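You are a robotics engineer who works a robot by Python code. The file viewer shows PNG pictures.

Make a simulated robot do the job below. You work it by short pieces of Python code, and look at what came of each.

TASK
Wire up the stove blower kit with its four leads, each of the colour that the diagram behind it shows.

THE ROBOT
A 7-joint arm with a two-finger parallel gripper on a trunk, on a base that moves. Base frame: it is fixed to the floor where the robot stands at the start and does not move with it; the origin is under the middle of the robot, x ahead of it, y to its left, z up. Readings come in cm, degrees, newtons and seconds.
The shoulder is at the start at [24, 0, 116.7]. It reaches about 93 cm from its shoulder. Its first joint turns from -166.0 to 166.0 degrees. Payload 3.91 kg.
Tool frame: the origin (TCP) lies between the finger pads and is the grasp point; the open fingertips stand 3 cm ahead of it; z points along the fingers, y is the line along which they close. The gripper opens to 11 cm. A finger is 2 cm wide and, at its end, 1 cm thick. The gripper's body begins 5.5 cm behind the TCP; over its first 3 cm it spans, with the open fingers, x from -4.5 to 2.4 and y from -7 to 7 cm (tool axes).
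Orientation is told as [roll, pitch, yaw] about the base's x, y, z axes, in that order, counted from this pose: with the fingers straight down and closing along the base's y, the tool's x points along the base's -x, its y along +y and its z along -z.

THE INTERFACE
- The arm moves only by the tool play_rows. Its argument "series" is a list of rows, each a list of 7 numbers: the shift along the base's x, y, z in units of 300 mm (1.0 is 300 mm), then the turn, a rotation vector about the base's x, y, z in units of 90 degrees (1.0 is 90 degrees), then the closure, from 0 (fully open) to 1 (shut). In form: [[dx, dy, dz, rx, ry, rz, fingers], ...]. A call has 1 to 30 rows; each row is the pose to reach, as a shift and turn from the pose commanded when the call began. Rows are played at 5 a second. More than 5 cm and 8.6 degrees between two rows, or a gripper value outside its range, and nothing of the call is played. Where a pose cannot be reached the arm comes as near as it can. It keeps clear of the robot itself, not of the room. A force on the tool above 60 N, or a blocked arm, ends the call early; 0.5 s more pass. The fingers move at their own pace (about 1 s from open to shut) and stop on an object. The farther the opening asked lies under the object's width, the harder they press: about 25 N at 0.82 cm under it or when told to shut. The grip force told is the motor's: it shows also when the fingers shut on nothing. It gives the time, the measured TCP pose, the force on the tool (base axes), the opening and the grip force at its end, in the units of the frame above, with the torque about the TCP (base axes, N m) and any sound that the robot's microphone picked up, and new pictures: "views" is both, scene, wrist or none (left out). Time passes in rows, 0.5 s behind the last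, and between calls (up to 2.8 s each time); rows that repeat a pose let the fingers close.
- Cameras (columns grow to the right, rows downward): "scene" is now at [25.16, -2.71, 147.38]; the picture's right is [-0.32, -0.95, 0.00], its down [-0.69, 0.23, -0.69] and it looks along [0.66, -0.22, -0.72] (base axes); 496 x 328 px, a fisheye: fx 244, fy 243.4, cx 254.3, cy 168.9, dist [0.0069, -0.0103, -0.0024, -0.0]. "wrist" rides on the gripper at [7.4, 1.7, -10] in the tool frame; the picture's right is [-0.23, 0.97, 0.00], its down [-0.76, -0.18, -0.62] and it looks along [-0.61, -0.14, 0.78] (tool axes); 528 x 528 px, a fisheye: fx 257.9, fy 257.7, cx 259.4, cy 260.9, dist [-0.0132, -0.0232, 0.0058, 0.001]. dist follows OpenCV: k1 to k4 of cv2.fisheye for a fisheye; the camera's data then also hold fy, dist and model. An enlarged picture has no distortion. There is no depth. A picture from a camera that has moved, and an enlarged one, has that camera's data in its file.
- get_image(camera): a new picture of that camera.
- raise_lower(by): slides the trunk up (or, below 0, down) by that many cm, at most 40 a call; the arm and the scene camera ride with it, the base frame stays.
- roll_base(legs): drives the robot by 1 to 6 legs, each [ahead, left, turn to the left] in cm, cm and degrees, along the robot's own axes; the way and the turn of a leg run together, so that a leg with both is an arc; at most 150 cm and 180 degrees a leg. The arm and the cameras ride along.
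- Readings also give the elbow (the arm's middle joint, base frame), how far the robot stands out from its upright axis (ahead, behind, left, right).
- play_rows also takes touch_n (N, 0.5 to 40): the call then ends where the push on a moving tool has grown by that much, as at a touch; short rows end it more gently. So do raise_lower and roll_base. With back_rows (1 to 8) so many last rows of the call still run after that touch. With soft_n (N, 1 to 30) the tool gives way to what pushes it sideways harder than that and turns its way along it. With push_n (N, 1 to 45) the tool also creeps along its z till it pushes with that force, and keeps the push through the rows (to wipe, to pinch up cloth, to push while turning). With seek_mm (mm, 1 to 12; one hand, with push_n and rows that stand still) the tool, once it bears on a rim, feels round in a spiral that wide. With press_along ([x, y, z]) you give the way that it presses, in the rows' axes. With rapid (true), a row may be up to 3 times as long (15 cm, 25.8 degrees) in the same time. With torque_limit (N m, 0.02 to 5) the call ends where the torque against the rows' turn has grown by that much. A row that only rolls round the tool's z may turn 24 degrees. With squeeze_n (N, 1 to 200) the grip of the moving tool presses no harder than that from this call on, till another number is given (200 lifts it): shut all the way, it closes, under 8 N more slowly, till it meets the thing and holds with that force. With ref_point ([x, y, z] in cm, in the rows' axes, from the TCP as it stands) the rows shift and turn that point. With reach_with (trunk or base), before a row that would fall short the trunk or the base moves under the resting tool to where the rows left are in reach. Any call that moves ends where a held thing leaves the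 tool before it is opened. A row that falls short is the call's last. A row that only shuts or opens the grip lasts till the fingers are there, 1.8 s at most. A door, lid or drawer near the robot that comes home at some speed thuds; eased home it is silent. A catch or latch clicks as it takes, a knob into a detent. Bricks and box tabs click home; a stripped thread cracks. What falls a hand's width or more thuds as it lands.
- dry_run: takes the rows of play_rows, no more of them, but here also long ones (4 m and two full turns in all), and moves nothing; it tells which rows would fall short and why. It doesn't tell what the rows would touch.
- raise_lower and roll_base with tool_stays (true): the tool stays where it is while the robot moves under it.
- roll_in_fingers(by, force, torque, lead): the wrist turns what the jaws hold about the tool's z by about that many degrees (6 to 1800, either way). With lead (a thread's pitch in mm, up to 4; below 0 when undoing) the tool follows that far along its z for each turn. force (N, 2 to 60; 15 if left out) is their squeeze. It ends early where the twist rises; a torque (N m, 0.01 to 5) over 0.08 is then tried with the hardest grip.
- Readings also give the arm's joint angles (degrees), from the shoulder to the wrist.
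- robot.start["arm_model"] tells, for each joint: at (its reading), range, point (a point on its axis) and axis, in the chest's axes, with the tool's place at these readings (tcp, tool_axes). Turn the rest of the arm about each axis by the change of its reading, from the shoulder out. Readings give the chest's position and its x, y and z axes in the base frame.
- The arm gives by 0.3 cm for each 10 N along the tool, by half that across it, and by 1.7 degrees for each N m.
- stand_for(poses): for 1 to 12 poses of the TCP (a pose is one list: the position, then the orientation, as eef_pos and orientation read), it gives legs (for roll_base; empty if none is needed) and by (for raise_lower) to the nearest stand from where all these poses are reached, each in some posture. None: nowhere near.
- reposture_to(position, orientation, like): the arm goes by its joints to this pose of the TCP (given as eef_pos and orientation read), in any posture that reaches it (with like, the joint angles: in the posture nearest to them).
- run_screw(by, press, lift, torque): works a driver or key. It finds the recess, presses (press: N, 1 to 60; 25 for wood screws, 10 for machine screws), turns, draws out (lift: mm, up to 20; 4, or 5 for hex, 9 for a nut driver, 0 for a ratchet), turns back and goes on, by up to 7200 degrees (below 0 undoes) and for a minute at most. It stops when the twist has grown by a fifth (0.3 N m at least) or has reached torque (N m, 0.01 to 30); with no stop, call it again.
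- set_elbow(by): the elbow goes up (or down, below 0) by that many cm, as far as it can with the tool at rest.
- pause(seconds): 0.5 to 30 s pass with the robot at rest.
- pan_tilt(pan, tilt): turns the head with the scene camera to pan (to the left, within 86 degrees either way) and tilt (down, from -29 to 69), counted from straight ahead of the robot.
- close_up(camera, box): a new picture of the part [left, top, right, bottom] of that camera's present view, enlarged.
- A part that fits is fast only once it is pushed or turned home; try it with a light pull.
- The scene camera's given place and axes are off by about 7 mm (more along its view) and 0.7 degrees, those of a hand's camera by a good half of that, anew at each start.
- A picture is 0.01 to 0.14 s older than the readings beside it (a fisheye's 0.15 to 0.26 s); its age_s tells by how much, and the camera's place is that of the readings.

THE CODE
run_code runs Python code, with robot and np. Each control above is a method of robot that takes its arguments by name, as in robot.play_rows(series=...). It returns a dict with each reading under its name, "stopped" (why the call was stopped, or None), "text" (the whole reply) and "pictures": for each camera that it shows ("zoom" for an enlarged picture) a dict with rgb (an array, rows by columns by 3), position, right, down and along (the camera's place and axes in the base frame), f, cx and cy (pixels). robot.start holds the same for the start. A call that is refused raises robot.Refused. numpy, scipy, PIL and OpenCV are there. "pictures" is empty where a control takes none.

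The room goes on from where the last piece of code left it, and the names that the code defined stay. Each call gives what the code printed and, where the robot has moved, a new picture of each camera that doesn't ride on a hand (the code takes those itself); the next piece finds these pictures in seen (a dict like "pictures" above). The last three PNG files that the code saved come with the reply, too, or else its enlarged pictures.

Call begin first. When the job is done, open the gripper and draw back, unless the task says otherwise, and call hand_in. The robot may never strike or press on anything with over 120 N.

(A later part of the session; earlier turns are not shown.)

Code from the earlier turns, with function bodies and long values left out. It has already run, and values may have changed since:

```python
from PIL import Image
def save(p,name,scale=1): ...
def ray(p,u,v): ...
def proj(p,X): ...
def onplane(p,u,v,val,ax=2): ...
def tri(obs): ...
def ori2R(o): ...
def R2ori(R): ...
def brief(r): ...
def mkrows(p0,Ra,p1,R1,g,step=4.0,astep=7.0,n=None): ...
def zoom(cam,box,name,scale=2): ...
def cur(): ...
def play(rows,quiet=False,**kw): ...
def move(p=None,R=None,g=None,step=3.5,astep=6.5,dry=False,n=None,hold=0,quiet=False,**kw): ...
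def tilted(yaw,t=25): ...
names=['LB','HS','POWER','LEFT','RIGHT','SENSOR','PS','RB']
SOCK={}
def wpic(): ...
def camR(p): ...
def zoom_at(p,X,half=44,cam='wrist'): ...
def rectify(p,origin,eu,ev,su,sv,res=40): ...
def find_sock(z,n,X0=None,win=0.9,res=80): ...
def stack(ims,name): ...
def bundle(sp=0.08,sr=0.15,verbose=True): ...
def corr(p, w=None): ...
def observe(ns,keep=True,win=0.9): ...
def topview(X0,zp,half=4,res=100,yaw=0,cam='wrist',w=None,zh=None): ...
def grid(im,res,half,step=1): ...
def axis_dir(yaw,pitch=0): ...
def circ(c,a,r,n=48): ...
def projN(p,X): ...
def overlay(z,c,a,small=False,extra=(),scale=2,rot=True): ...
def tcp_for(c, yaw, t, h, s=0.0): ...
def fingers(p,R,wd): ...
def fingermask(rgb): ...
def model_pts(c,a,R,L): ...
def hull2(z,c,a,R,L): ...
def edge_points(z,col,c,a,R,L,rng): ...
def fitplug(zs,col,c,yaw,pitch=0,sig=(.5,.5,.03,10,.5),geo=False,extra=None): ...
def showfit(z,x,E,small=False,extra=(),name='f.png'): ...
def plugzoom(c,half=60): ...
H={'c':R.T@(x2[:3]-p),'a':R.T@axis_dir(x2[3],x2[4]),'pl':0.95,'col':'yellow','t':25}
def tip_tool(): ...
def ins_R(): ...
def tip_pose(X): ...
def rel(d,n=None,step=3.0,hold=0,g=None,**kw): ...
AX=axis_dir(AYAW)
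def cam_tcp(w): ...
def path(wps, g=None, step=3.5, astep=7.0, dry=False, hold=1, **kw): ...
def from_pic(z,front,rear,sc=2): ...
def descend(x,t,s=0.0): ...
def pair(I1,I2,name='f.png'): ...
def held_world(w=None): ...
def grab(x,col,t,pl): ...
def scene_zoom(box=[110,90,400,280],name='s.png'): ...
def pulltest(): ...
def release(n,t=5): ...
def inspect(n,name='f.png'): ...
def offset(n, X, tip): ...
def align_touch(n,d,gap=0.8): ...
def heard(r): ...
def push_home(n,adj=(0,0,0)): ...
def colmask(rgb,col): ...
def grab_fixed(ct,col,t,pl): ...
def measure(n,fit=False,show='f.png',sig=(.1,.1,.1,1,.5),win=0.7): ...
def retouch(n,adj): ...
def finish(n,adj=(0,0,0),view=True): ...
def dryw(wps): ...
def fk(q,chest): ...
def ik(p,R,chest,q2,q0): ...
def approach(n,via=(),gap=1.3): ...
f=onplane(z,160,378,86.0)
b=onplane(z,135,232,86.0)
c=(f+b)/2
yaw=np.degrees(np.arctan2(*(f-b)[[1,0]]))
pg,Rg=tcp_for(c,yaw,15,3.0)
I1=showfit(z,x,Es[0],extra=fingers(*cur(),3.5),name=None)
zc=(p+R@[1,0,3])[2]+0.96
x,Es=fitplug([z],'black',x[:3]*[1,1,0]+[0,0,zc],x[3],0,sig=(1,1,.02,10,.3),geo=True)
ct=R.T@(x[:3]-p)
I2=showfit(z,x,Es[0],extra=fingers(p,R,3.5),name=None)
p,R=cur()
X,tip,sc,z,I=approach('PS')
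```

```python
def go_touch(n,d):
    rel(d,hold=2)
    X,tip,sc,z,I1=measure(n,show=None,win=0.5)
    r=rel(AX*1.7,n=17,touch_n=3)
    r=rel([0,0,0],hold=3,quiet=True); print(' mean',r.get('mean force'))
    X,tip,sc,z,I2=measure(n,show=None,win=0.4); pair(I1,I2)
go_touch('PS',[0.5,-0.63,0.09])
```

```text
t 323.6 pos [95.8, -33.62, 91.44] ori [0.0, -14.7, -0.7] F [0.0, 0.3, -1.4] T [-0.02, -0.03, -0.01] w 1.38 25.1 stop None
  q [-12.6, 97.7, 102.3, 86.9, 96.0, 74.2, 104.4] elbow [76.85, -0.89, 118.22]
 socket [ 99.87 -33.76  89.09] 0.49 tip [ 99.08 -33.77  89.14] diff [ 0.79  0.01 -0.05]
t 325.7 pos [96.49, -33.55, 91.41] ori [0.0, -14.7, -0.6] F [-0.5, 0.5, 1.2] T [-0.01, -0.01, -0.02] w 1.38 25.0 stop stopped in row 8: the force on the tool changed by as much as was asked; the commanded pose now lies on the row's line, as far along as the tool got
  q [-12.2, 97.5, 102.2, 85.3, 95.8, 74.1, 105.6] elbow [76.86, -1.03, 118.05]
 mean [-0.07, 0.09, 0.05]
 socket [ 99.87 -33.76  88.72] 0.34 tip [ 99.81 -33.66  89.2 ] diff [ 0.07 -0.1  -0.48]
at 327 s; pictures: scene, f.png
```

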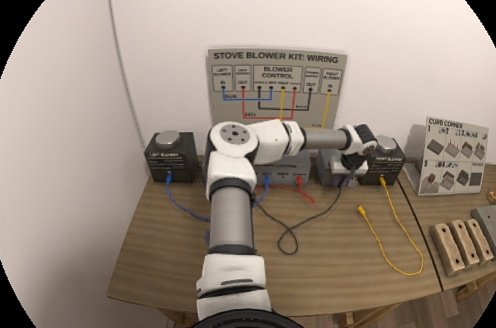

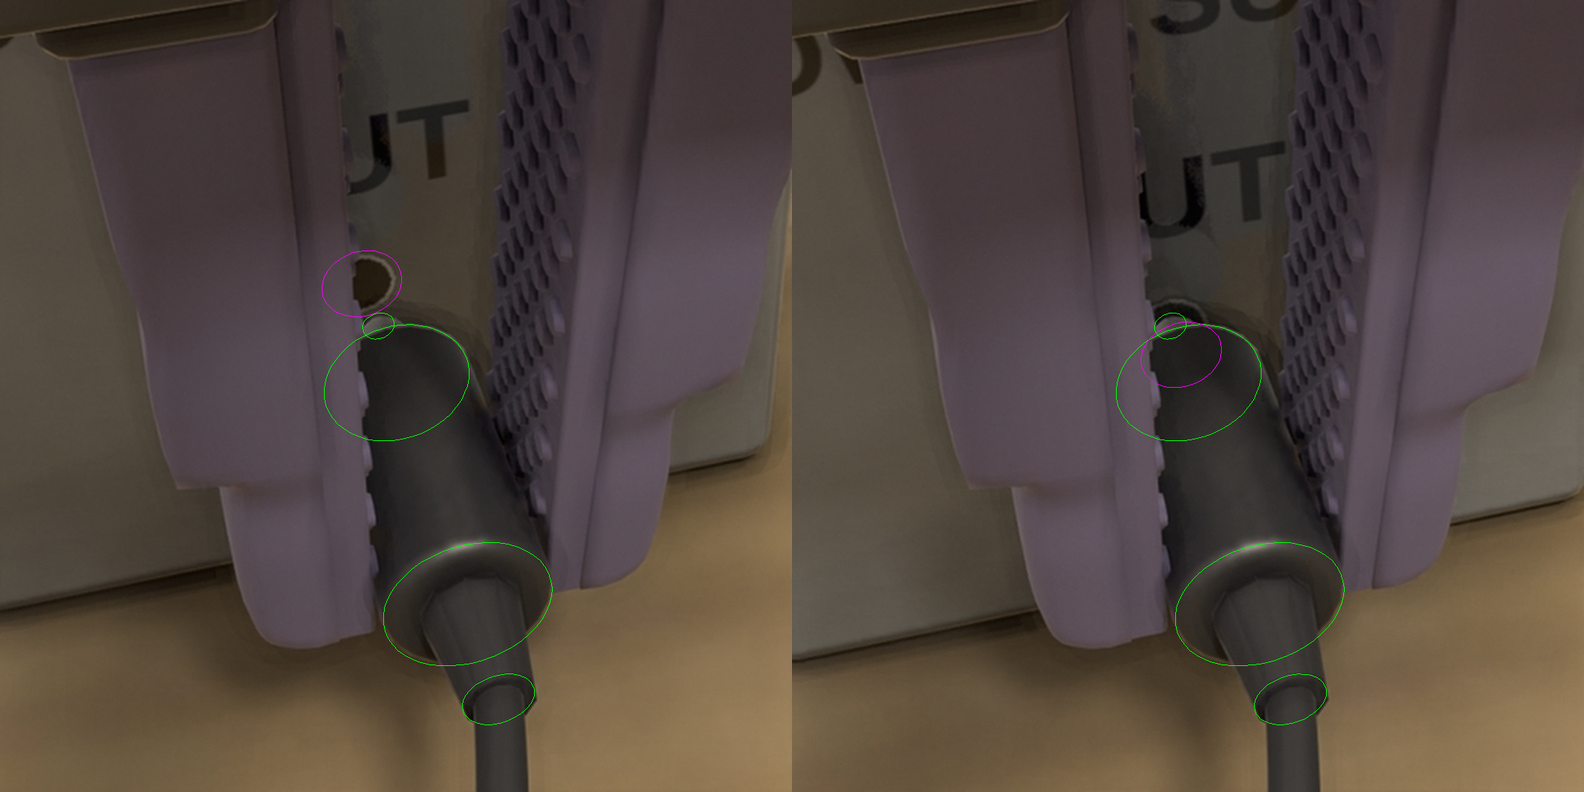

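```python
ok=finish('PS',[0,-0.04,0],view=False); print(ok)
if ok:
    move([93.5,-33.7,100],tilted(0,5),hold=1); inspect('PS'); save(wpic(),'w.png',1.5)
```

```text
mean [-0.62, 1.8, -0.03]
t 331.4 pos [97.47, -33.51, 91.46] ori [0.3, -14.5, -0.7] F [-3.7, 1.7, 0.7] T [0.07, 0.03, 0.02] w 1.38 25.5 stop stopped in row 17: the force on the tool changed by as much as was asked; the commanded pose now lies on the row's line, as far along as the tool got
  q [-11.3, 97.2, 102.3, 82.5, 95.1, 74.4, 107.6] elbow [76.87, -1.75, 117.84]
['heard: snap'] [0.98 0.06 0.04]
 front face [ 99.73 -33.68  89.32] socket [ 99.87 -33.71  89.12]
  pull 0 [-2.96, 1.62, -0.21] []
  pull 1 [-0.9, 2.28, -0.6] []
  pull 2 [-0.89, 2.34, 0.03] []
  pull 3 [1.3, 2.02, -0.53] []
  pull 4 [4.45, 0.25, -0.84] []
t 337.6 pos [97.47, -33.51, 91.46] ori [0.1, -14.5, -0.4] F [-3.8, 3.9, 1.3] T [0.05, 0.03, 0.03] w 1.38 24.9 stop stopped in row 11: the force on the tool changed by as much as was asked; the commanded pose now lies on the row's line, as far along as the tool got
  q [-11.3, 97.2, 102.3, 82.5, 95.1, 74.3, 107.4] elbow [76.68, -1.74, 117.61]
[]
True
t 341.0 pos [93.74, -33.49, 100.06] ori [-0.2, -5.2, -0.1] F [0.2, -0.4, 0.4] T [-0.03, -0.02, 0.01] w 2.84 0.1 stop None
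  q [-12.7, 102.6, 94.6, 83.4, 81.8, 85.0, 109.8] elbow [76.03, -0.89, 121.47]
at 341 s; pictures: scene, f.png, w.png
```

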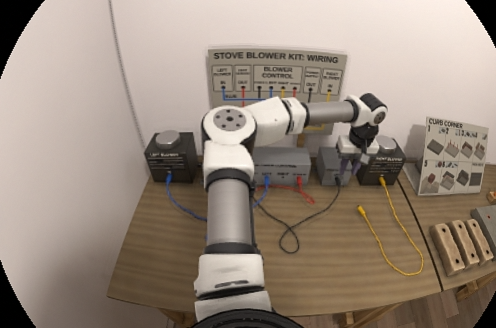

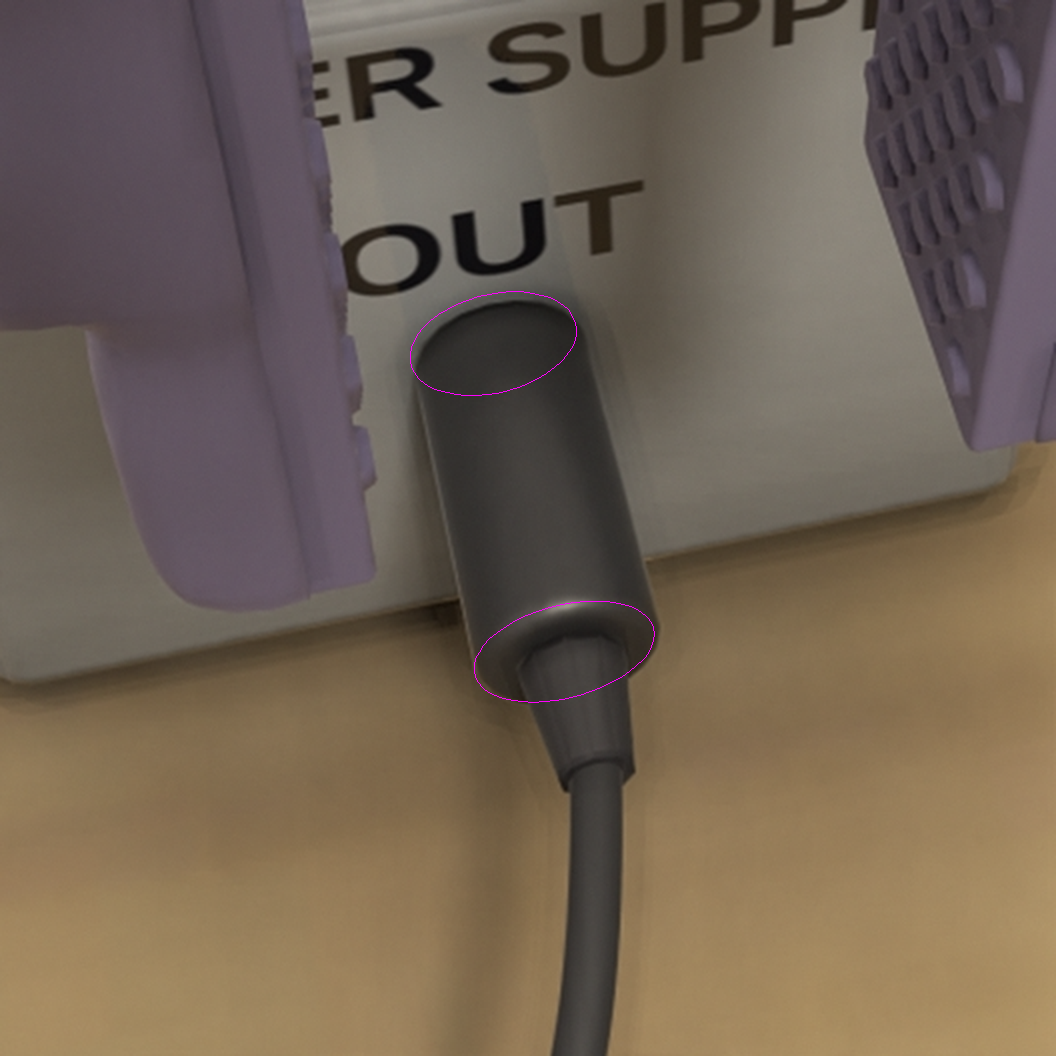

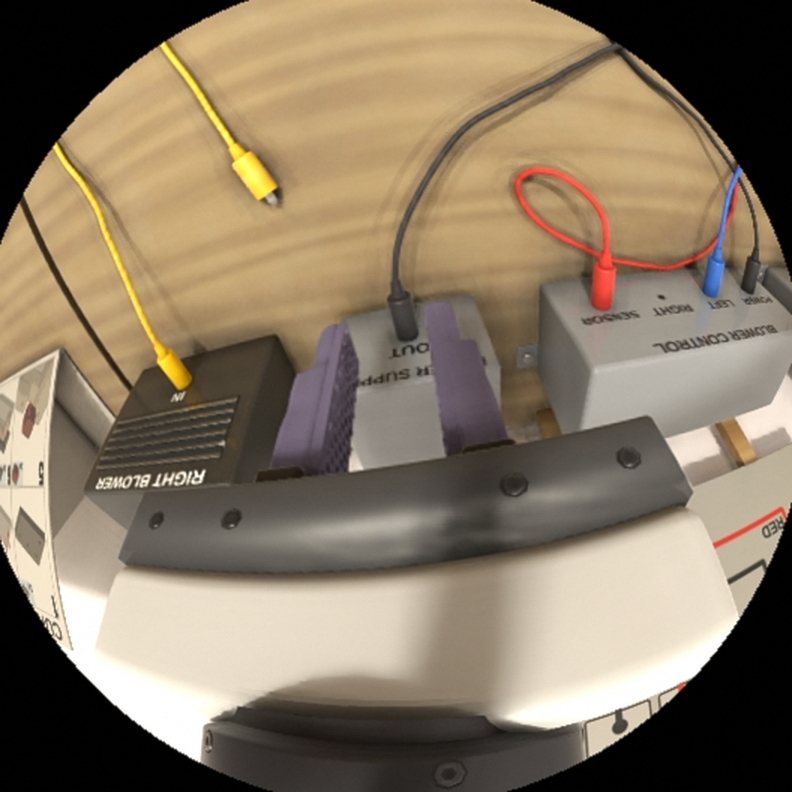

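```python
w=corr(wpic()); f=onplane(w,266/1.5,192/1.5,86.0); b=onplane(w,243/1.5,158/1.5,86.0); c=(f+b)/2; yaw=np.degrees(np.arctan2(*(f-b)[[1,0]])); print(c,yaw)
pg,Rg=tcp_for(c,yaw,15,3.5)
r=path([(pg+[0,0,6],Rg),(pg,Rg)],g=0.68,hold=2)
z=plugzoom(c); x,Es=fitplug([z],'yellow',c,yaw,0,sig=(1,1,.03,10,.3),geo=True); I1=showfit(z,x,Es[0],extra=fingers(*cur(),3.5),name=None)
assert np.linalg.norm(x[:3]-c)<0.8
r=descend(x,15,s=-0.05); rel([0,0,0.08],hold=1,quiet=True)
p,R=cam_tcp(wpic()); zc=(p+R@[1,0,3])[2]+0.96
z=plugzoom(x[:3]); x,Es=fitplug([z],'yellow',x[:3]*[1,1,0]+[0,0,zc],x[3],0,sig=(1,1,.02,10,.3),geo=True)
ct=R.T@(x[:3]-p); print('in tool',ct,R.T@axis_dir(x[3],x[4]))
I2=showfit(z,x,Es[0],extra=fingers(p,R,3.5),name=None); pair(I1,I2)
```

```text
[ 87.63 -40.47  86.  ] 13.05004010374713
t 342.5 pos [86.69, -40.58, 91.61] ori [0.1, -14.8, 13.1] F [0.1, -0.4, -0.8] T [-0.01, -0.02, -0.02] w 3.59 0.0 stop None
  q [-2.8, 100.7, 104.2, 93.0, 94.6, 78.7, 75.9] elbow [76.68, -6.83, 119.93]
fit [ 87.61 -40.51  86.    15.48   0.     0.76   2.99] sd [0.03 0.   0.03 0.18 0.3 ] n 119 rms px 0.34
t 345.7 pos [86.86, -40.88, 88.13] ori [0.0, -14.9, 15.6] F [-1.4, 0.3, 0.2] T [-0.01, 0.01, -0.02] w 3.59 0.2 stop stopped in row 10: the force on the tool changed by as much as was asked; the commanded pose now lies on the row's line, as far along as the tool got
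  q [-1.3, 98.0, 106.9, 91.1, 96.9, 77.0, 73.0] elbow [76.84, -7.7, 118.38]
 touch z 84.9737389688813
fit [ 87.65 -40.36  85.96  15.51   0.05   0.76   2.95] sd [0.02 0.   0.02 0.15 0.3 ] n 117 rms px 0.39
in tool [-0.16  0.11  2.32] [-0.97  0.    0.26]
at 346 s; pictures: scene, f.png
```

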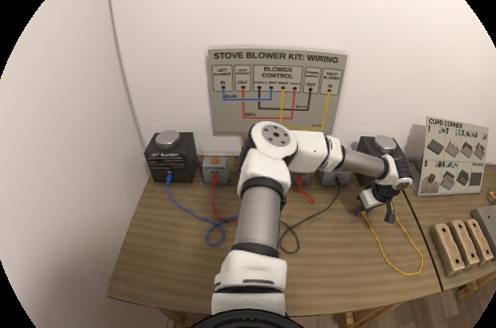

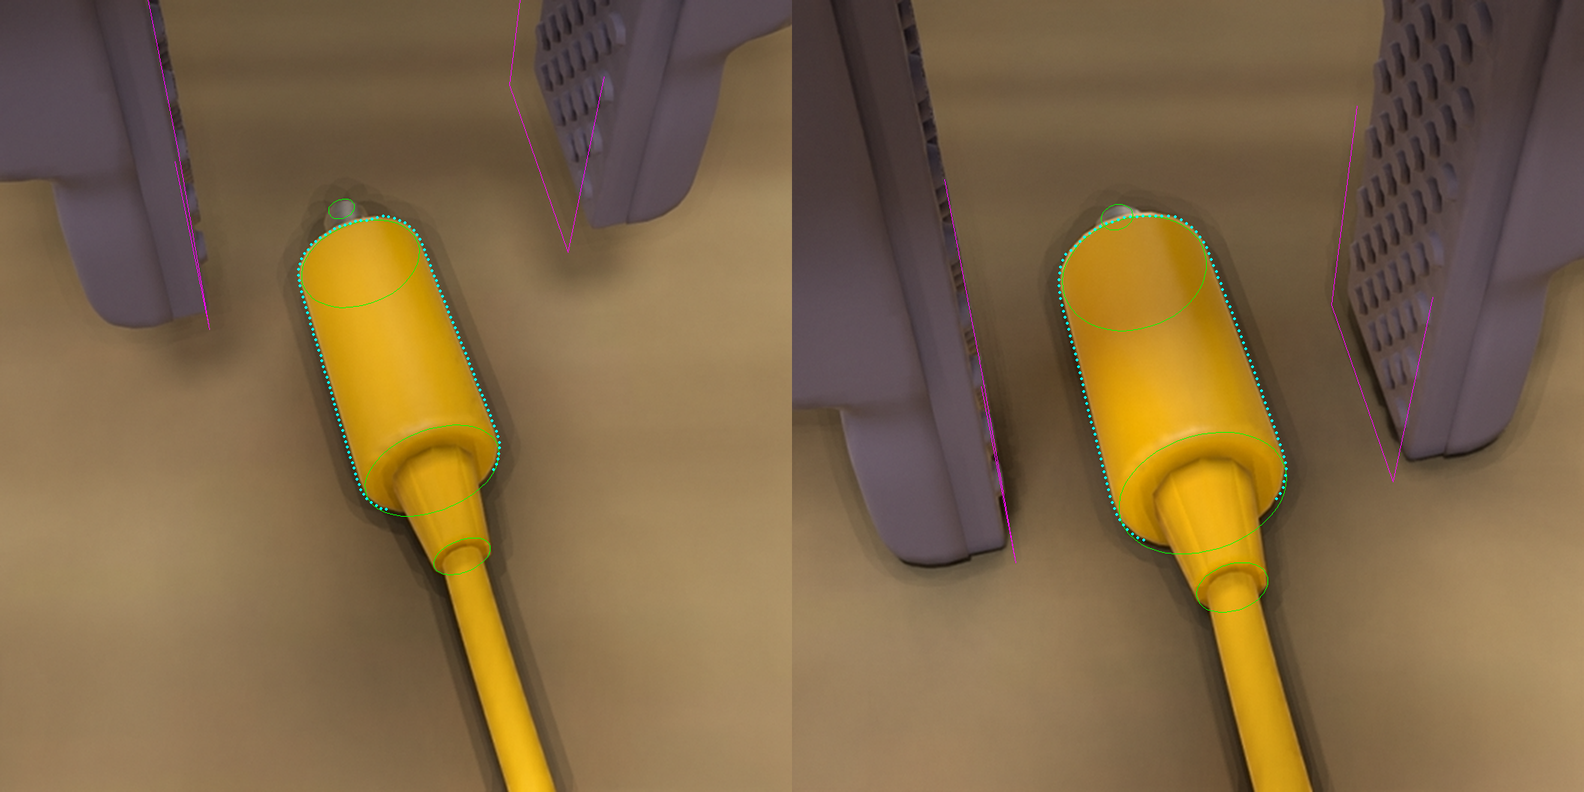

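```python
I=grab_fixed([-0.14,-0.02,2.34],'yellow',15,0.95)
p,R=cur()
r=path([(p+[-2,1,6],R),([84,-26,98],tilted(20,15)),([86,-16,97],tilted(5,15))],step=2.0,astep=5)
X,tip,sc,z,I=approach('RIGHT')
print(offset('RIGHT',X,tip))
```

```text
t 347.9 pos [87.05, -40.81, 88.03] ori [0.0, -14.9, 15.5] F [0.3, 0.1, 0.4] T [0.0, -0.05, 0.0] w 1.39 25.0 stop None
  q [-1.4, 98.0, 106.9, 91.3, 96.9, 77.0, 73.0] elbow [76.74, -7.54, 118.11]
t 348.7 pos [86.7, -40.7, 90.72] ori [0.0, -14.9, 15.6] F [0.9, -0.3, -0.5] T [-0.02, 0.0, -0.02] w 1.39 25.0 stop None
  q [-2.0, 100.1, 105.0, 92.1, 94.9, 78.7, 73.5] elbow [76.88, -7.43, 119.19]
t 352.6 pos [86.15, -16.16, 97.01] ori [0.0, -15.2, 5.0] F [0.4, 0.1, -1.0] T [0.0, -0.01, -0.01] w 1.39 25.1 stop None
  q [-44.6, 108.0, 95.8, 121.3, 92.8, 73.7, 96.7] elbow [67.94, 16.49, 124.94]
t 354.3 pos [95.58, -14.18, 91.35] ori [0.1, -14.9, -0.5] F [0.3, 0.8, 0.3] T [-0.03, 0.01, 0.01] w 1.39 24.7 stop None
  q [-39.7, 100.9, 103.0, 103.3, 96.1, 68.5, 114.6] elbow [70.84, 14.83, 119.76]
 socket [100.   -14.86  88.97] 0.89 tip [ 98.7  -14.19  89.03] diff [ 1.31 -0.67 -0.06]
[ 1.22 -0.67 -0.  ]
at 354 s; pictures: scene, w.png, f.png
```

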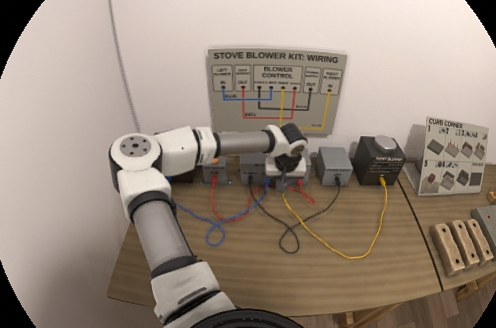

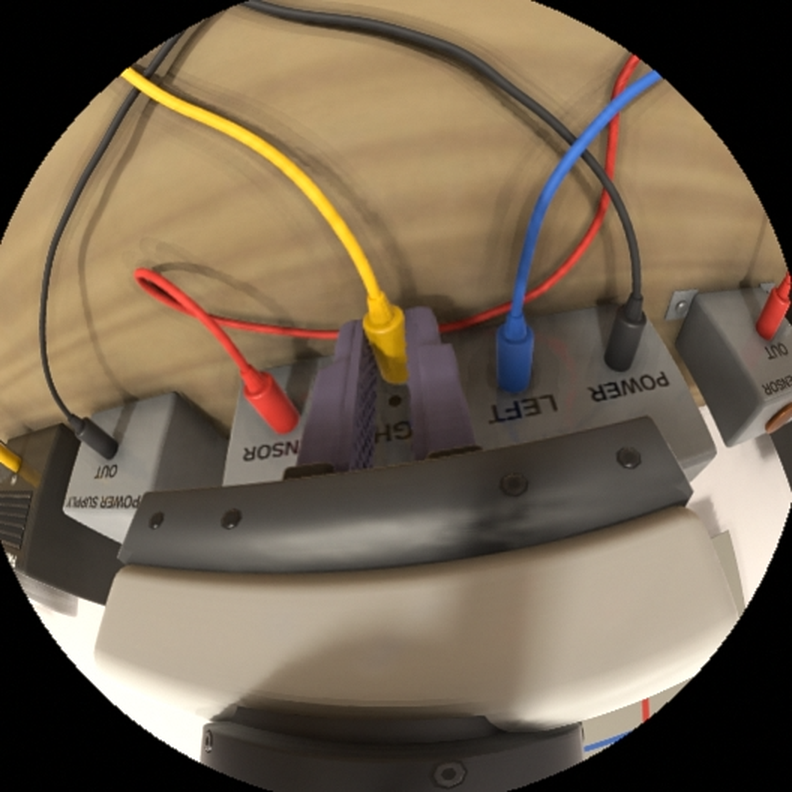

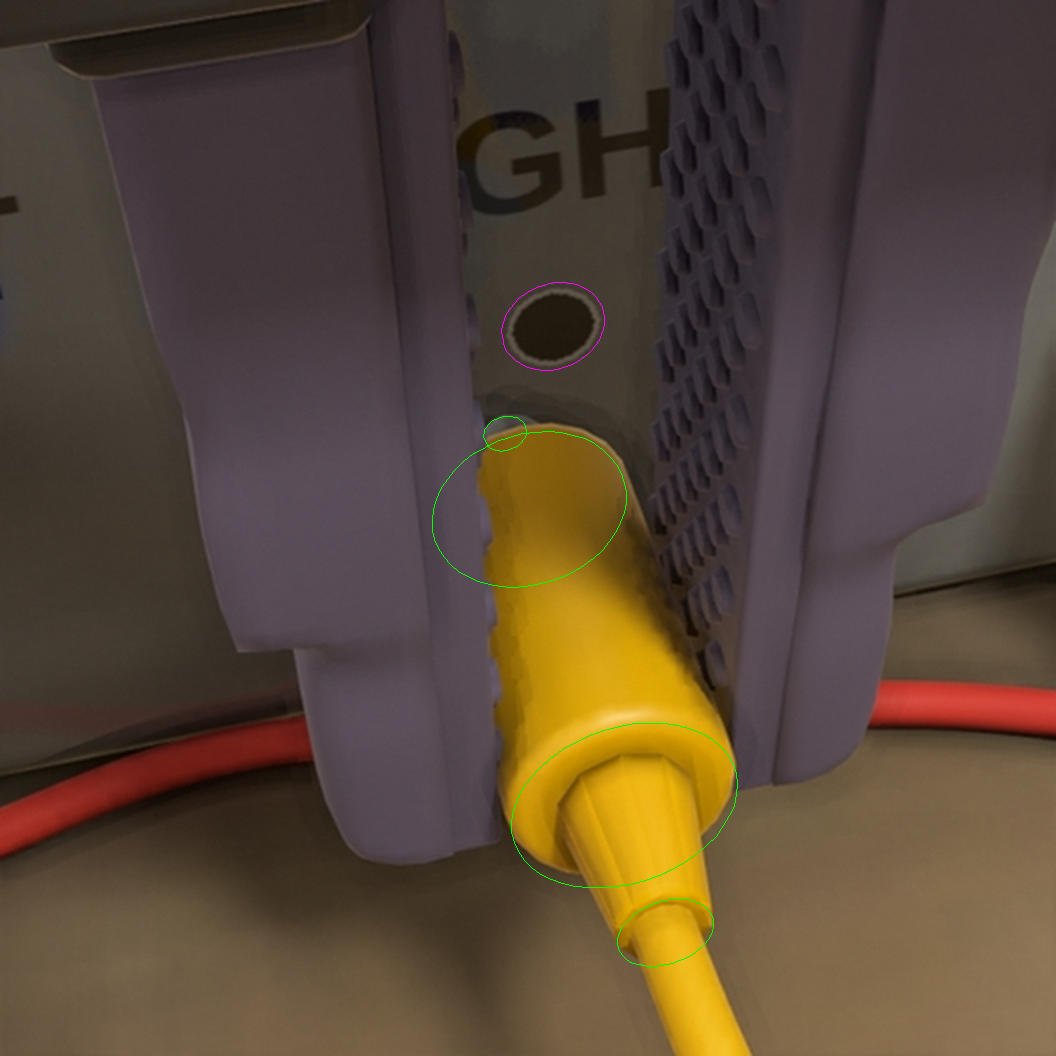

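```python
H['c']=np.array([-0.2,-0.02,2.3])
go_touch('RIGHT',[0.5,-0.63,0.0])
```

```text
t 354.9 pos [96.14, -14.79, 91.23] ori [0.3, -14.7, -0.5] F [-0.4, 0.3, 0.9] T [0.0, 0.02, 0.01] w 1.39 25.4 stop None
  q [-38.6, 100.6, 103.0, 101.9, 95.8, 68.7, 114.9] elbow [71.29, 14.41, 119.73]
 socket [100.   -14.93  89.15] 0.7 tip [ 99.34 -14.81  89.18] diff [ 0.66 -0.12 -0.02]
t 356.9 pos [96.65, -14.81, 91.46] ori [0.2, -14.7, -0.5] F [-0.3, 0.6, 0.2] T [0.01, -0.02, -0.01] w 1.39 24.9 stop stopped in row 8: the force on the tool changed by as much as was asked; the commanded pose now lies on the row's line, as far along as the tool got
  q [-38.0, 100.5, 103.0, 100.7, 95.6, 68.7, 115.6] elbow [71.51, 13.76, 119.76]
 mean [0.07, 0.17, -0.59]
 socket [100.   -14.76  89.02] 0.31 tip [ 99.94 -14.75  89.11] diff [ 0.07 -0.02 -0.09]
at 358 s; pictures: scene, f.png
```

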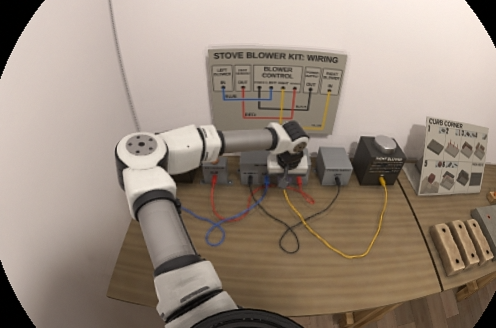

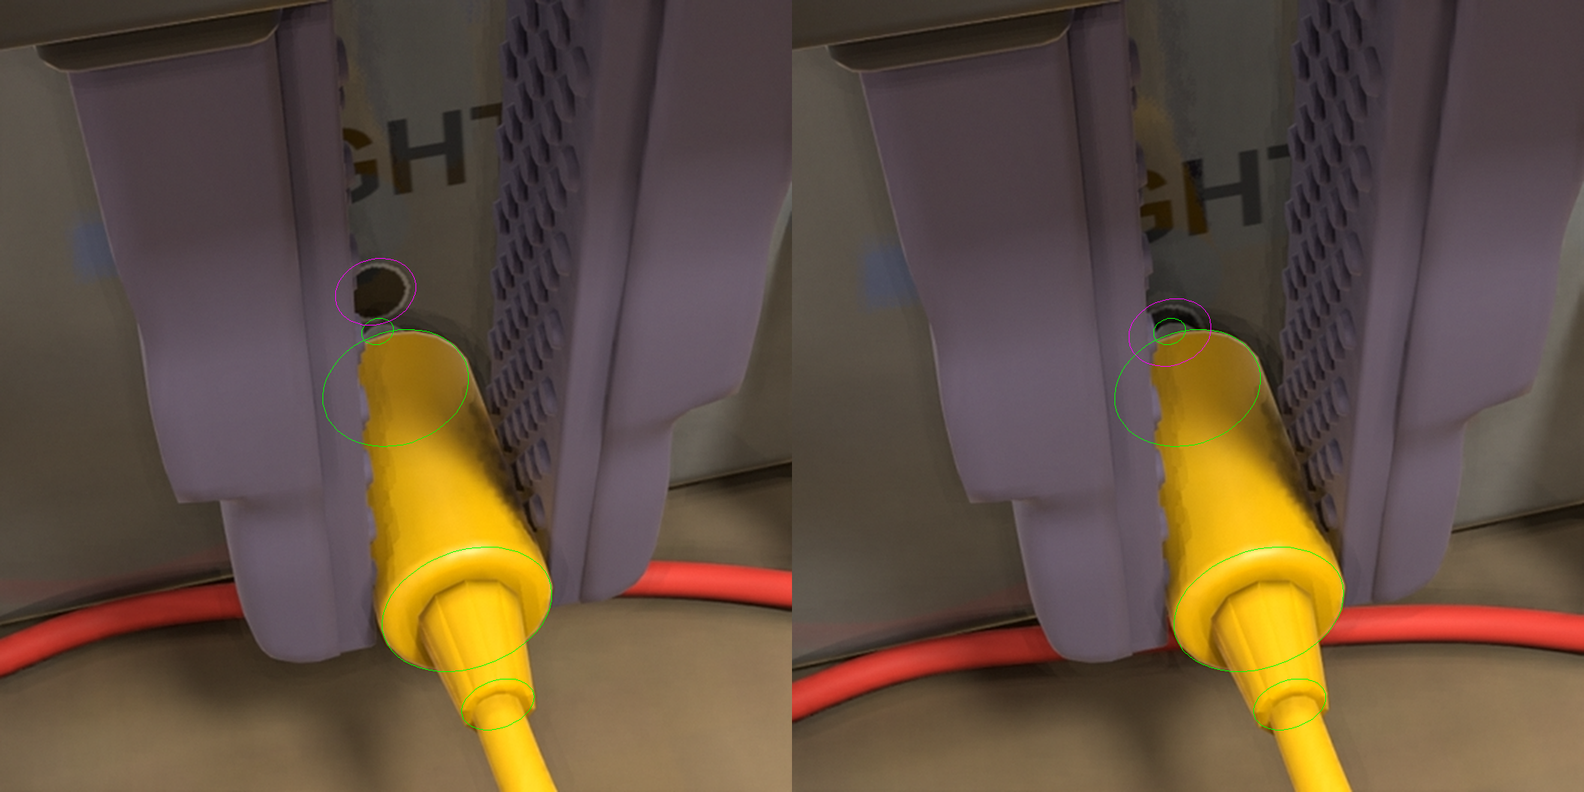

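```python
ok=finish('RIGHT',[0,0,0]); print(ok)
```

```text
mean [0.04, -0.46, 0.1]
t 362.6 pos [97.67, -14.73, 91.34] ori [-0.2, -14.7, -0.5] F [-3.0, 1.1, 2.9] T [0.01, 0.04, 0.01] w 1.38 25.0 stop stopped in row 17: the force on the tool changed by as much as was asked; the commanded pose now lies on the row's line, as far along as the tool got
  q [-37.2, 100.1, 102.9, 98.4, 94.9, 68.7, 117.3] elbow [71.62, 13.63, 119.31]
['heard: snap'] [ 1.02  0.06 -0.12]
 front face [ 99.94 -14.94  89.24] socket [100.   -14.85  89.15]
  pull 0 [-0.49, 0.55, -0.52] []
  pull 1 [0.04, 0.36, -0.13] []
  pull 2 [2.44, -0.04, -0.22] []
t 367.3 pos [97.68, -14.73, 91.35] ori [0.1, -14.5, -0.6] F [-2.7, 0.1, 1.9] T [0.03, -0.02, -0.01] w 1.38 24.7 stop stopped in row 10: the force on the tool changed by as much as was asked; the commanded pose now lies on the row's line, as far along as the tool got
  q [-37.1, 100.1, 103.0, 98.2, 94.8, 68.9, 117.5] elbow [71.74, 13.78, 119.49]
[]
t 370.7 pos [94.93, -14.88, 102.13] ori [-0.6, -0.1, -0.2] F [-0.1, 0.3, -0.4] T [-0.03, 0.0, -0.02] w 2.87 0.1 stop None
  q [-36.2, 106.2, 93.4, 91.2, 73.5, 86.0, 125.9] elbow [70.86, 12.61, 123.67]
True
at 371 s; pictures: scene, f.png, w.png
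```

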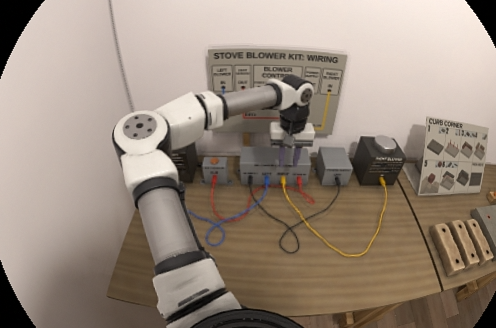

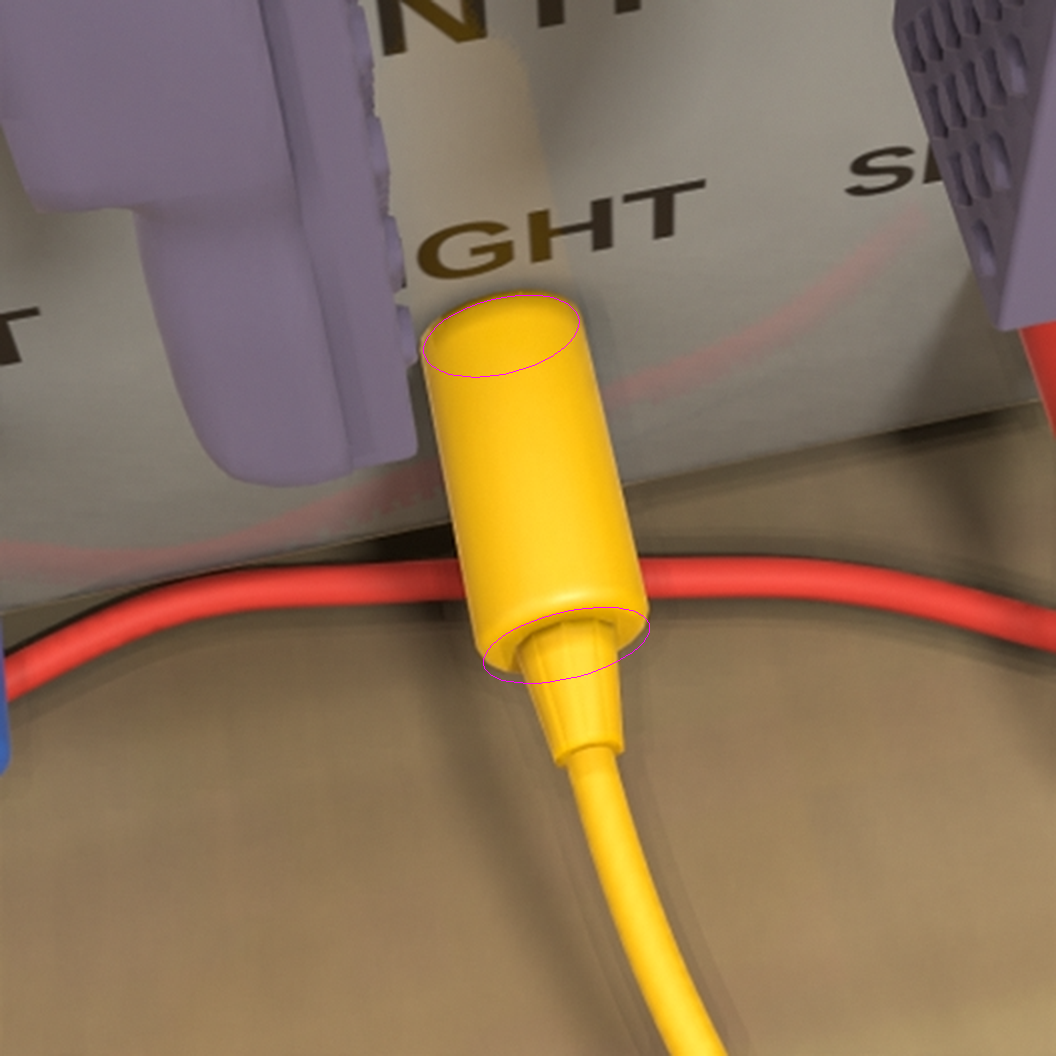

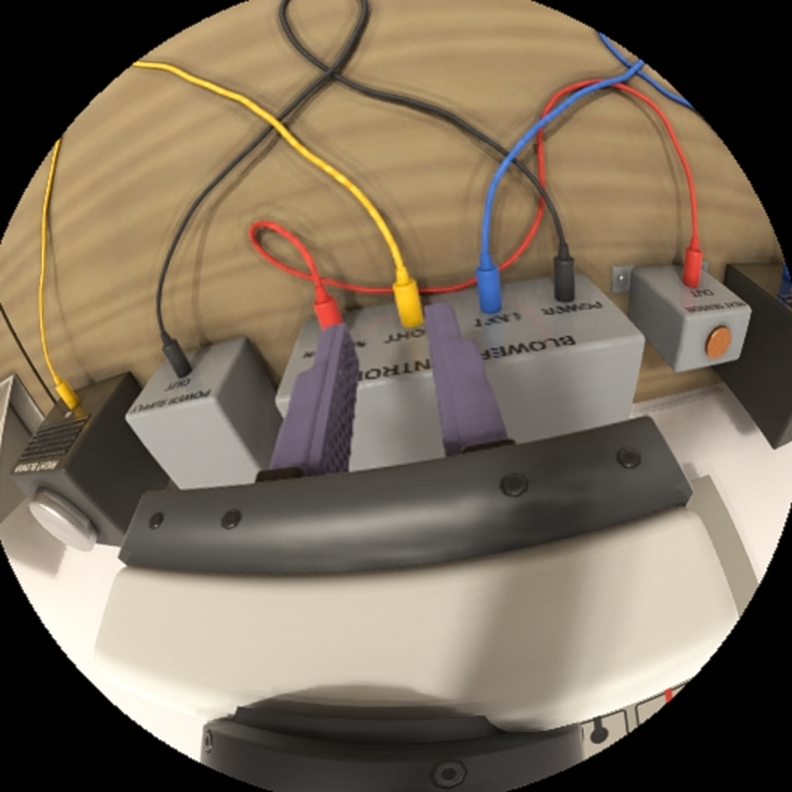

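```python
SOCK['RB']=np.array([99.7,-51.2,89.15])
H.update(c=np.array([-0.15,-0.02,2.55]),a=np.array([-np.cos(np.radians(25)),0,np.sin(np.radians(25))]),pl=0.95,col='yellow',t=25)
pf,Rf=tip_pose(SOCK['RB']+0.95*AX); print(pf)
wps=[([88,-35,102],tilted(0,15)),(pf+[-4,0,7],Rf),(pf+[-0.6,0,3.2],Rf)]
dryw(wps+[(pf,Rf)])
r=path(wps,g=0.7,hold=2,step=3)
c=SOCK['RB']-1.5*AX; z=plugzoom(c); x,Es=fitplug([z],'yellow',c,-0.5,0,sig=(.5,.5,.03,3,1),geo=True)
showfit(z,x,Es[0],extra=fingers(*cam_tcp(wpic()),3.3))
p,R=cam_tcp(wpic()); dd=x[:3]-(p+R@H['c']); print(dd)
```

```text
[ 96.99 -51.16  91.4 ]
every row is in reach
t 374.4 pos [96.5, -51.26, 94.76] ori [0.1, -24.8, 0.0] F [-0.1, -0.1, -0.2] T [-0.01, -0.01, 0.01] w 3.24 0.0 stop None
  q [15.4, 98.4, 105.6, 60.5, 99.5, 74.9, 101.1] elbow [74.95, -17.89, 118.43]
fit [ 98.27 -51.1   89.15   0.47  -0.73   0.76   2.98] sd [0.03 0.   0.03 0.22 0.91] n 117 rms px 0.42
[ 0.52  0.14 -3.36]
at 374 s; pictures: scene, f.png
```

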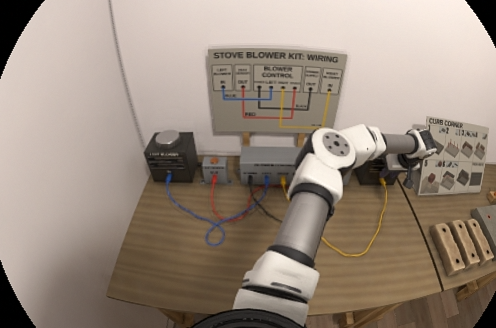

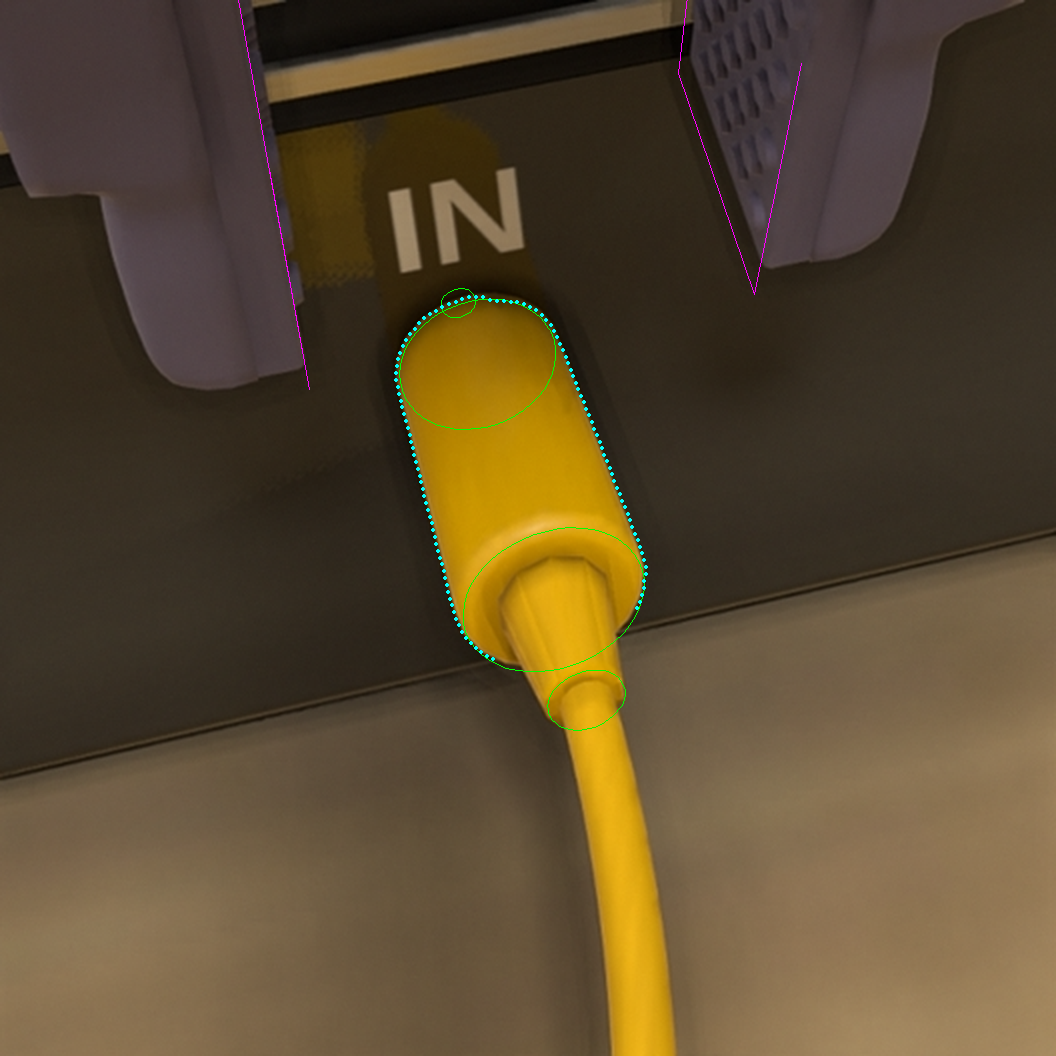

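```python
r=rel([dd[0]-0.15,dd[1],dd[2]],n=10,touch_n=3,hold=1)
assert r['stopped'] is None
z=plugzoom(x[:3]); x,Es=fitplug([z],'yellow',x[:3],x[3],0,sig=(.5,.5,.05,3,1),geo=True)
p,R=cam_tcp(wpic()); ct=R.T@(x[:3]-p); print(ct)
if abs(ct[1]+0.02)>0.04: rel([0,ct[1]+0.02,0],hold=2,quiet=True)
r=play([[0,0,0,0,0,0,0.8]]*2+[[0,0,0,0,0,0,1]]*4); print(heard(r))
pulltest()
release('RB'); move([92,-50,99],tilted(0,12),hold=1); inspect('RB')
```

```text
t 376.8 pos [96.86, -51.04, 91.19] ori [0.0, -24.8, 0.0] F [0.7, -1.1, 1.3] T [0.0, -0.01, 0.02] w 3.24 0.1 stop None
  q [15.7, 95.6, 107.3, 59.5, 101.2, 72.2, 100.5] elbow [74.65, -18.19, 116.42]
fit [ 98.09 -51.22  89.15   0.53  -1.42   0.74   2.98] sd [0.07 0.01 0.05 0.29 0.9 ] n 109 rms px 0.83
[-0.13 -0.11  2.28]
t 379.7 pos [97.04, -51.14, 91.11] ori [0.1, -24.8, 0.0] F [-0.7, 2.1, 0.1] T [0.09, -0.02, 0.07] w 1.38 25.2 stop None
  q [15.9, 95.5, 107.2, 59.0, 101.1, 72.3, 100.7] elbow [74.67, -18.47, 116.21]
[]
  pull 0 [2.1, 0.24, 0.18] []
t 383.5 pos [97.05, -51.14, 91.12] ori [0.3, -24.6, 0.0] F [-3.4, 1.3, 1.1] T [0.02, 0.0, 0.05] w 1.38 25.1 stop stopped in row 12: the force on the tool changed by as much as was asked; the commanded pose now lies on the row's line, as far along as the tool got
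  q [16.1, 95.4, 107.2, 58.7, 100.9, 72.4, 101.0] elbow [74.71, -18.62, 116.14]
[]
t 386.7 pos [92.06, -50.11, 99.17] ori [0.0, -12.3, 0.1] F [-0.1, -0.2, 0.4] T [0.0, 0.04, -0.02] w 2.85 0.0 stop None
  q [12.3, 101.1, 99.0, 63.5, 87.9, 83.8, 104.2] elbow [74.92, -16.3, 120.31]
at 387 s; pictures: scene, f.png
```

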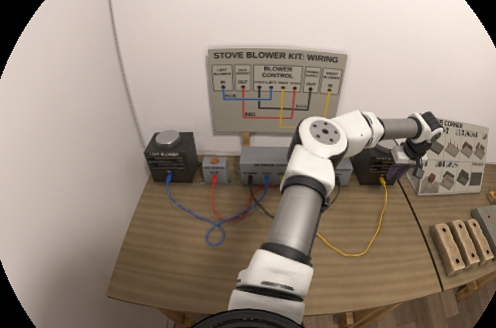

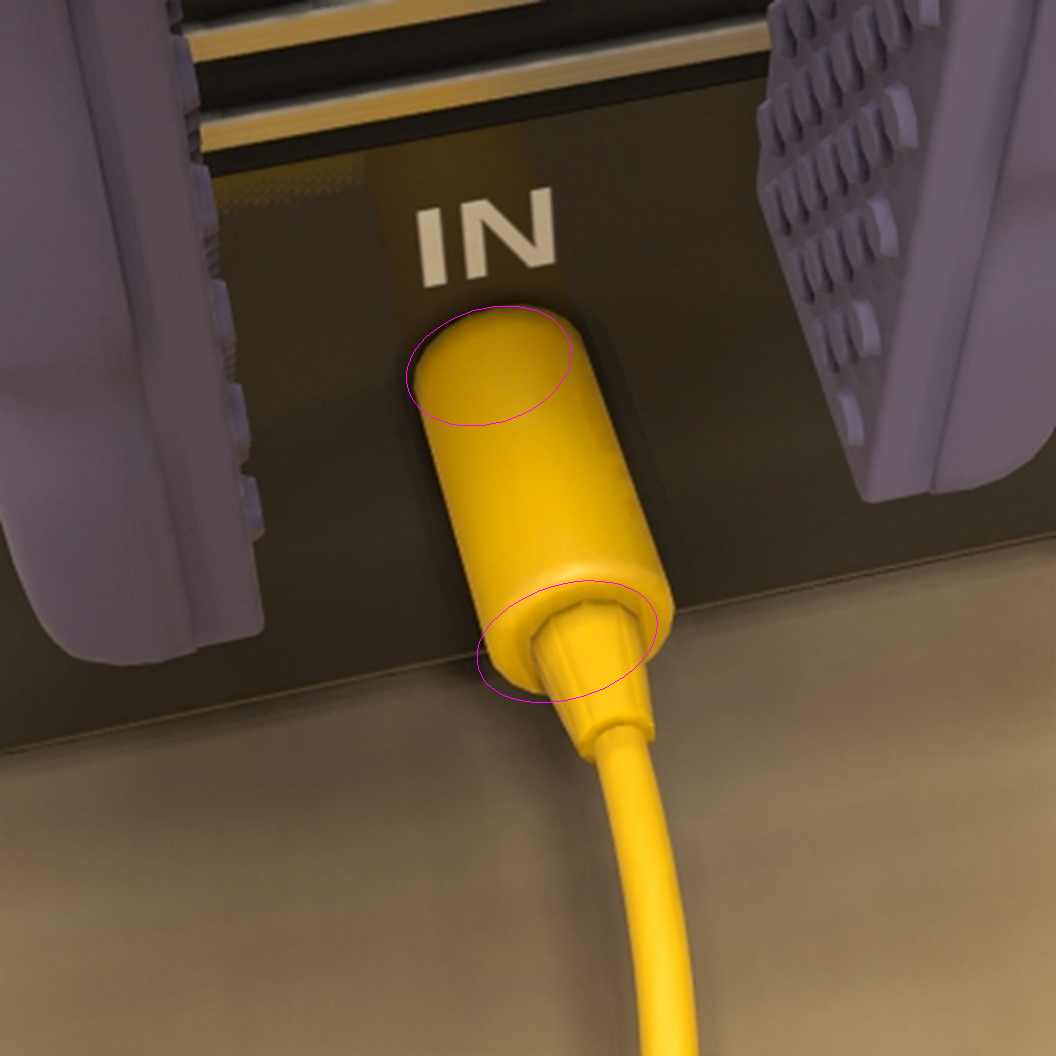

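```python
move([88,-40,108],tilted(45,5),g=0.75)
tiles={}
for yy,ns in ((-34,['RB','PS']),(-6,['SENSOR','RIGHT','LEFT','POWER']),(21,['HS','LB'])):
    r=path([([96,yy,108],tilted(90,5))],hold=2)
    assert r['stopped'] is None
    for n in ns:
        im,G,zt=topview(SOCK[n]-[1.5,0,0],89.15,3,60,0); tiles[n]=im
Image.fromarray(np.vstack([np.hstack([tiles[n] for n in names[:4]]),np.hstack([tiles[n] for n in names[4:]])])).save('t.png')
```

```text
t 388.4 pos [87.67, -39.97, 108.06] ori [-0.3, -5.3, 45.0] F [0.1, 0.7, 0.6] T [-0.05, -0.03, 0.04] w 2.77 0.1 stop None
  q [-3.1, 110.2, 92.0, 80.0, 74.4, 94.1, 58.4] elbow [74.96, -6.85, 126.21]
t 390.3 pos [96.1, -33.93, 107.91] ori [0.3, -4.6, 89.9] F [0.1, 0.1, 0.0] T [0.02, -0.01, 0.02] w 2.77 0.0 stop None
  q [-4.2, 109.6, 96.9, 64.4, 71.4, 96.7, 30.7] elbow [75.29, -6.51, 125.39]
t 392.5 pos [96.02, -6.05, 107.97] ori [0.1, -5.0, 89.7] F [0.1, -0.6, 1.2] T [-0.01, -0.01, 0.02] w 2.77 0.0 stop None
  q [-43.1, 111.4, 90.7, 87.5, 72.2, 93.8, 46.0] elbow [68.08, 15.15, 126.74]
t 394.6 pos [96.05, 21.13, 107.9] ori [0.0, -4.9, 90.2] F [-1.0, 0.4, 0.6] T [0.02, 0.04, -0.02] w 2.77 0.1 stop None
  q [-62.1, 108.3, 92.1, 73.5, 76.7, 94.2, 78.4] elbow [60.2, 23.48, 125.07]
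at 395 s; pictures: scene, t.png
```

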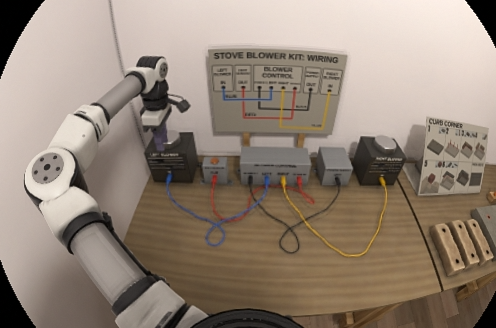

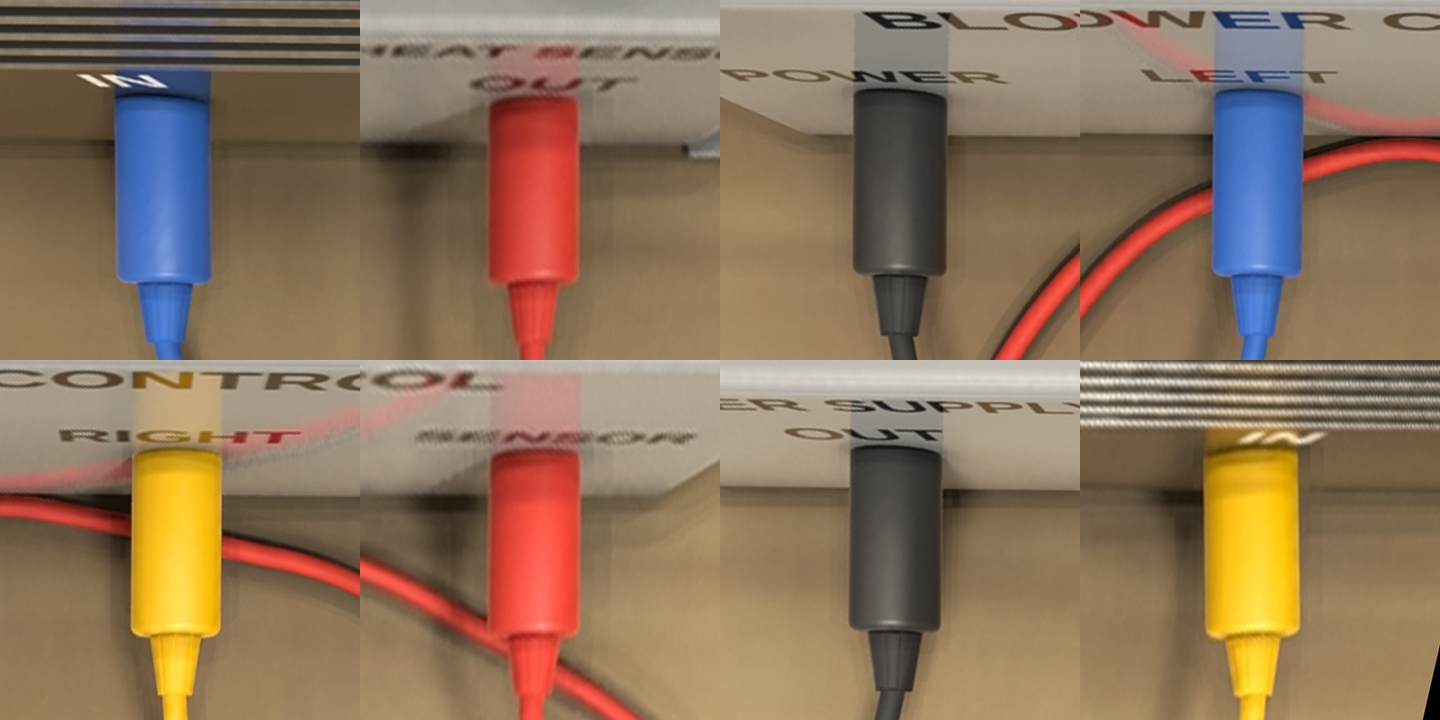

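```python
r=path([([82,5,114],tilted(60,5)),([70,-25,120],tilted(10,0)),([38,-62,122],tilted(0,0))],g=0.0,hold=2)
r=robot.pause(seconds=2); brief(r)
scene_zoom([130,40,420,290])
```

```text
t 399.4 pos [58.39, -38.37, 120.76] ori [-0.1, -0.4, 6.6] F [0.2, 0.5, 0.0] T [-0.01, -0.01, -0.03] w 10.95 0.0 stop None
  q [-3.7, 117.6, 63.1, 111.3, 54.2, 102.1, 55.2] elbow [72.55, -6.44, 131.7]
t 401.8 pos [38.17, -62.0, 122.07] ori [0.1, -0.3, -0.1] F [-0.1, 0.7, -0.3] T [-0.01, 0.0, 0.01] w 10.95 0.0 stop None
  q [54.8, 118.2, 83.3, 67.5, 65.8, 106.2, 52.6] elbow [56.46, -33.01, 131.16]
t 403.8 pos [38.15, -62.02, 122.08] ori [0.0, -0.3, -0.1] F [-0.9, 0.0, -0.3] T [0.02, -0.01, -0.01] w 10.95 0.1 stop None
  q [54.7, 118.3, 83.3, 67.6, 65.8, 106.2, 52.5] elbow [56.46, -33.01, 131.16]
at 404 s; pictures: scene, s.png
```

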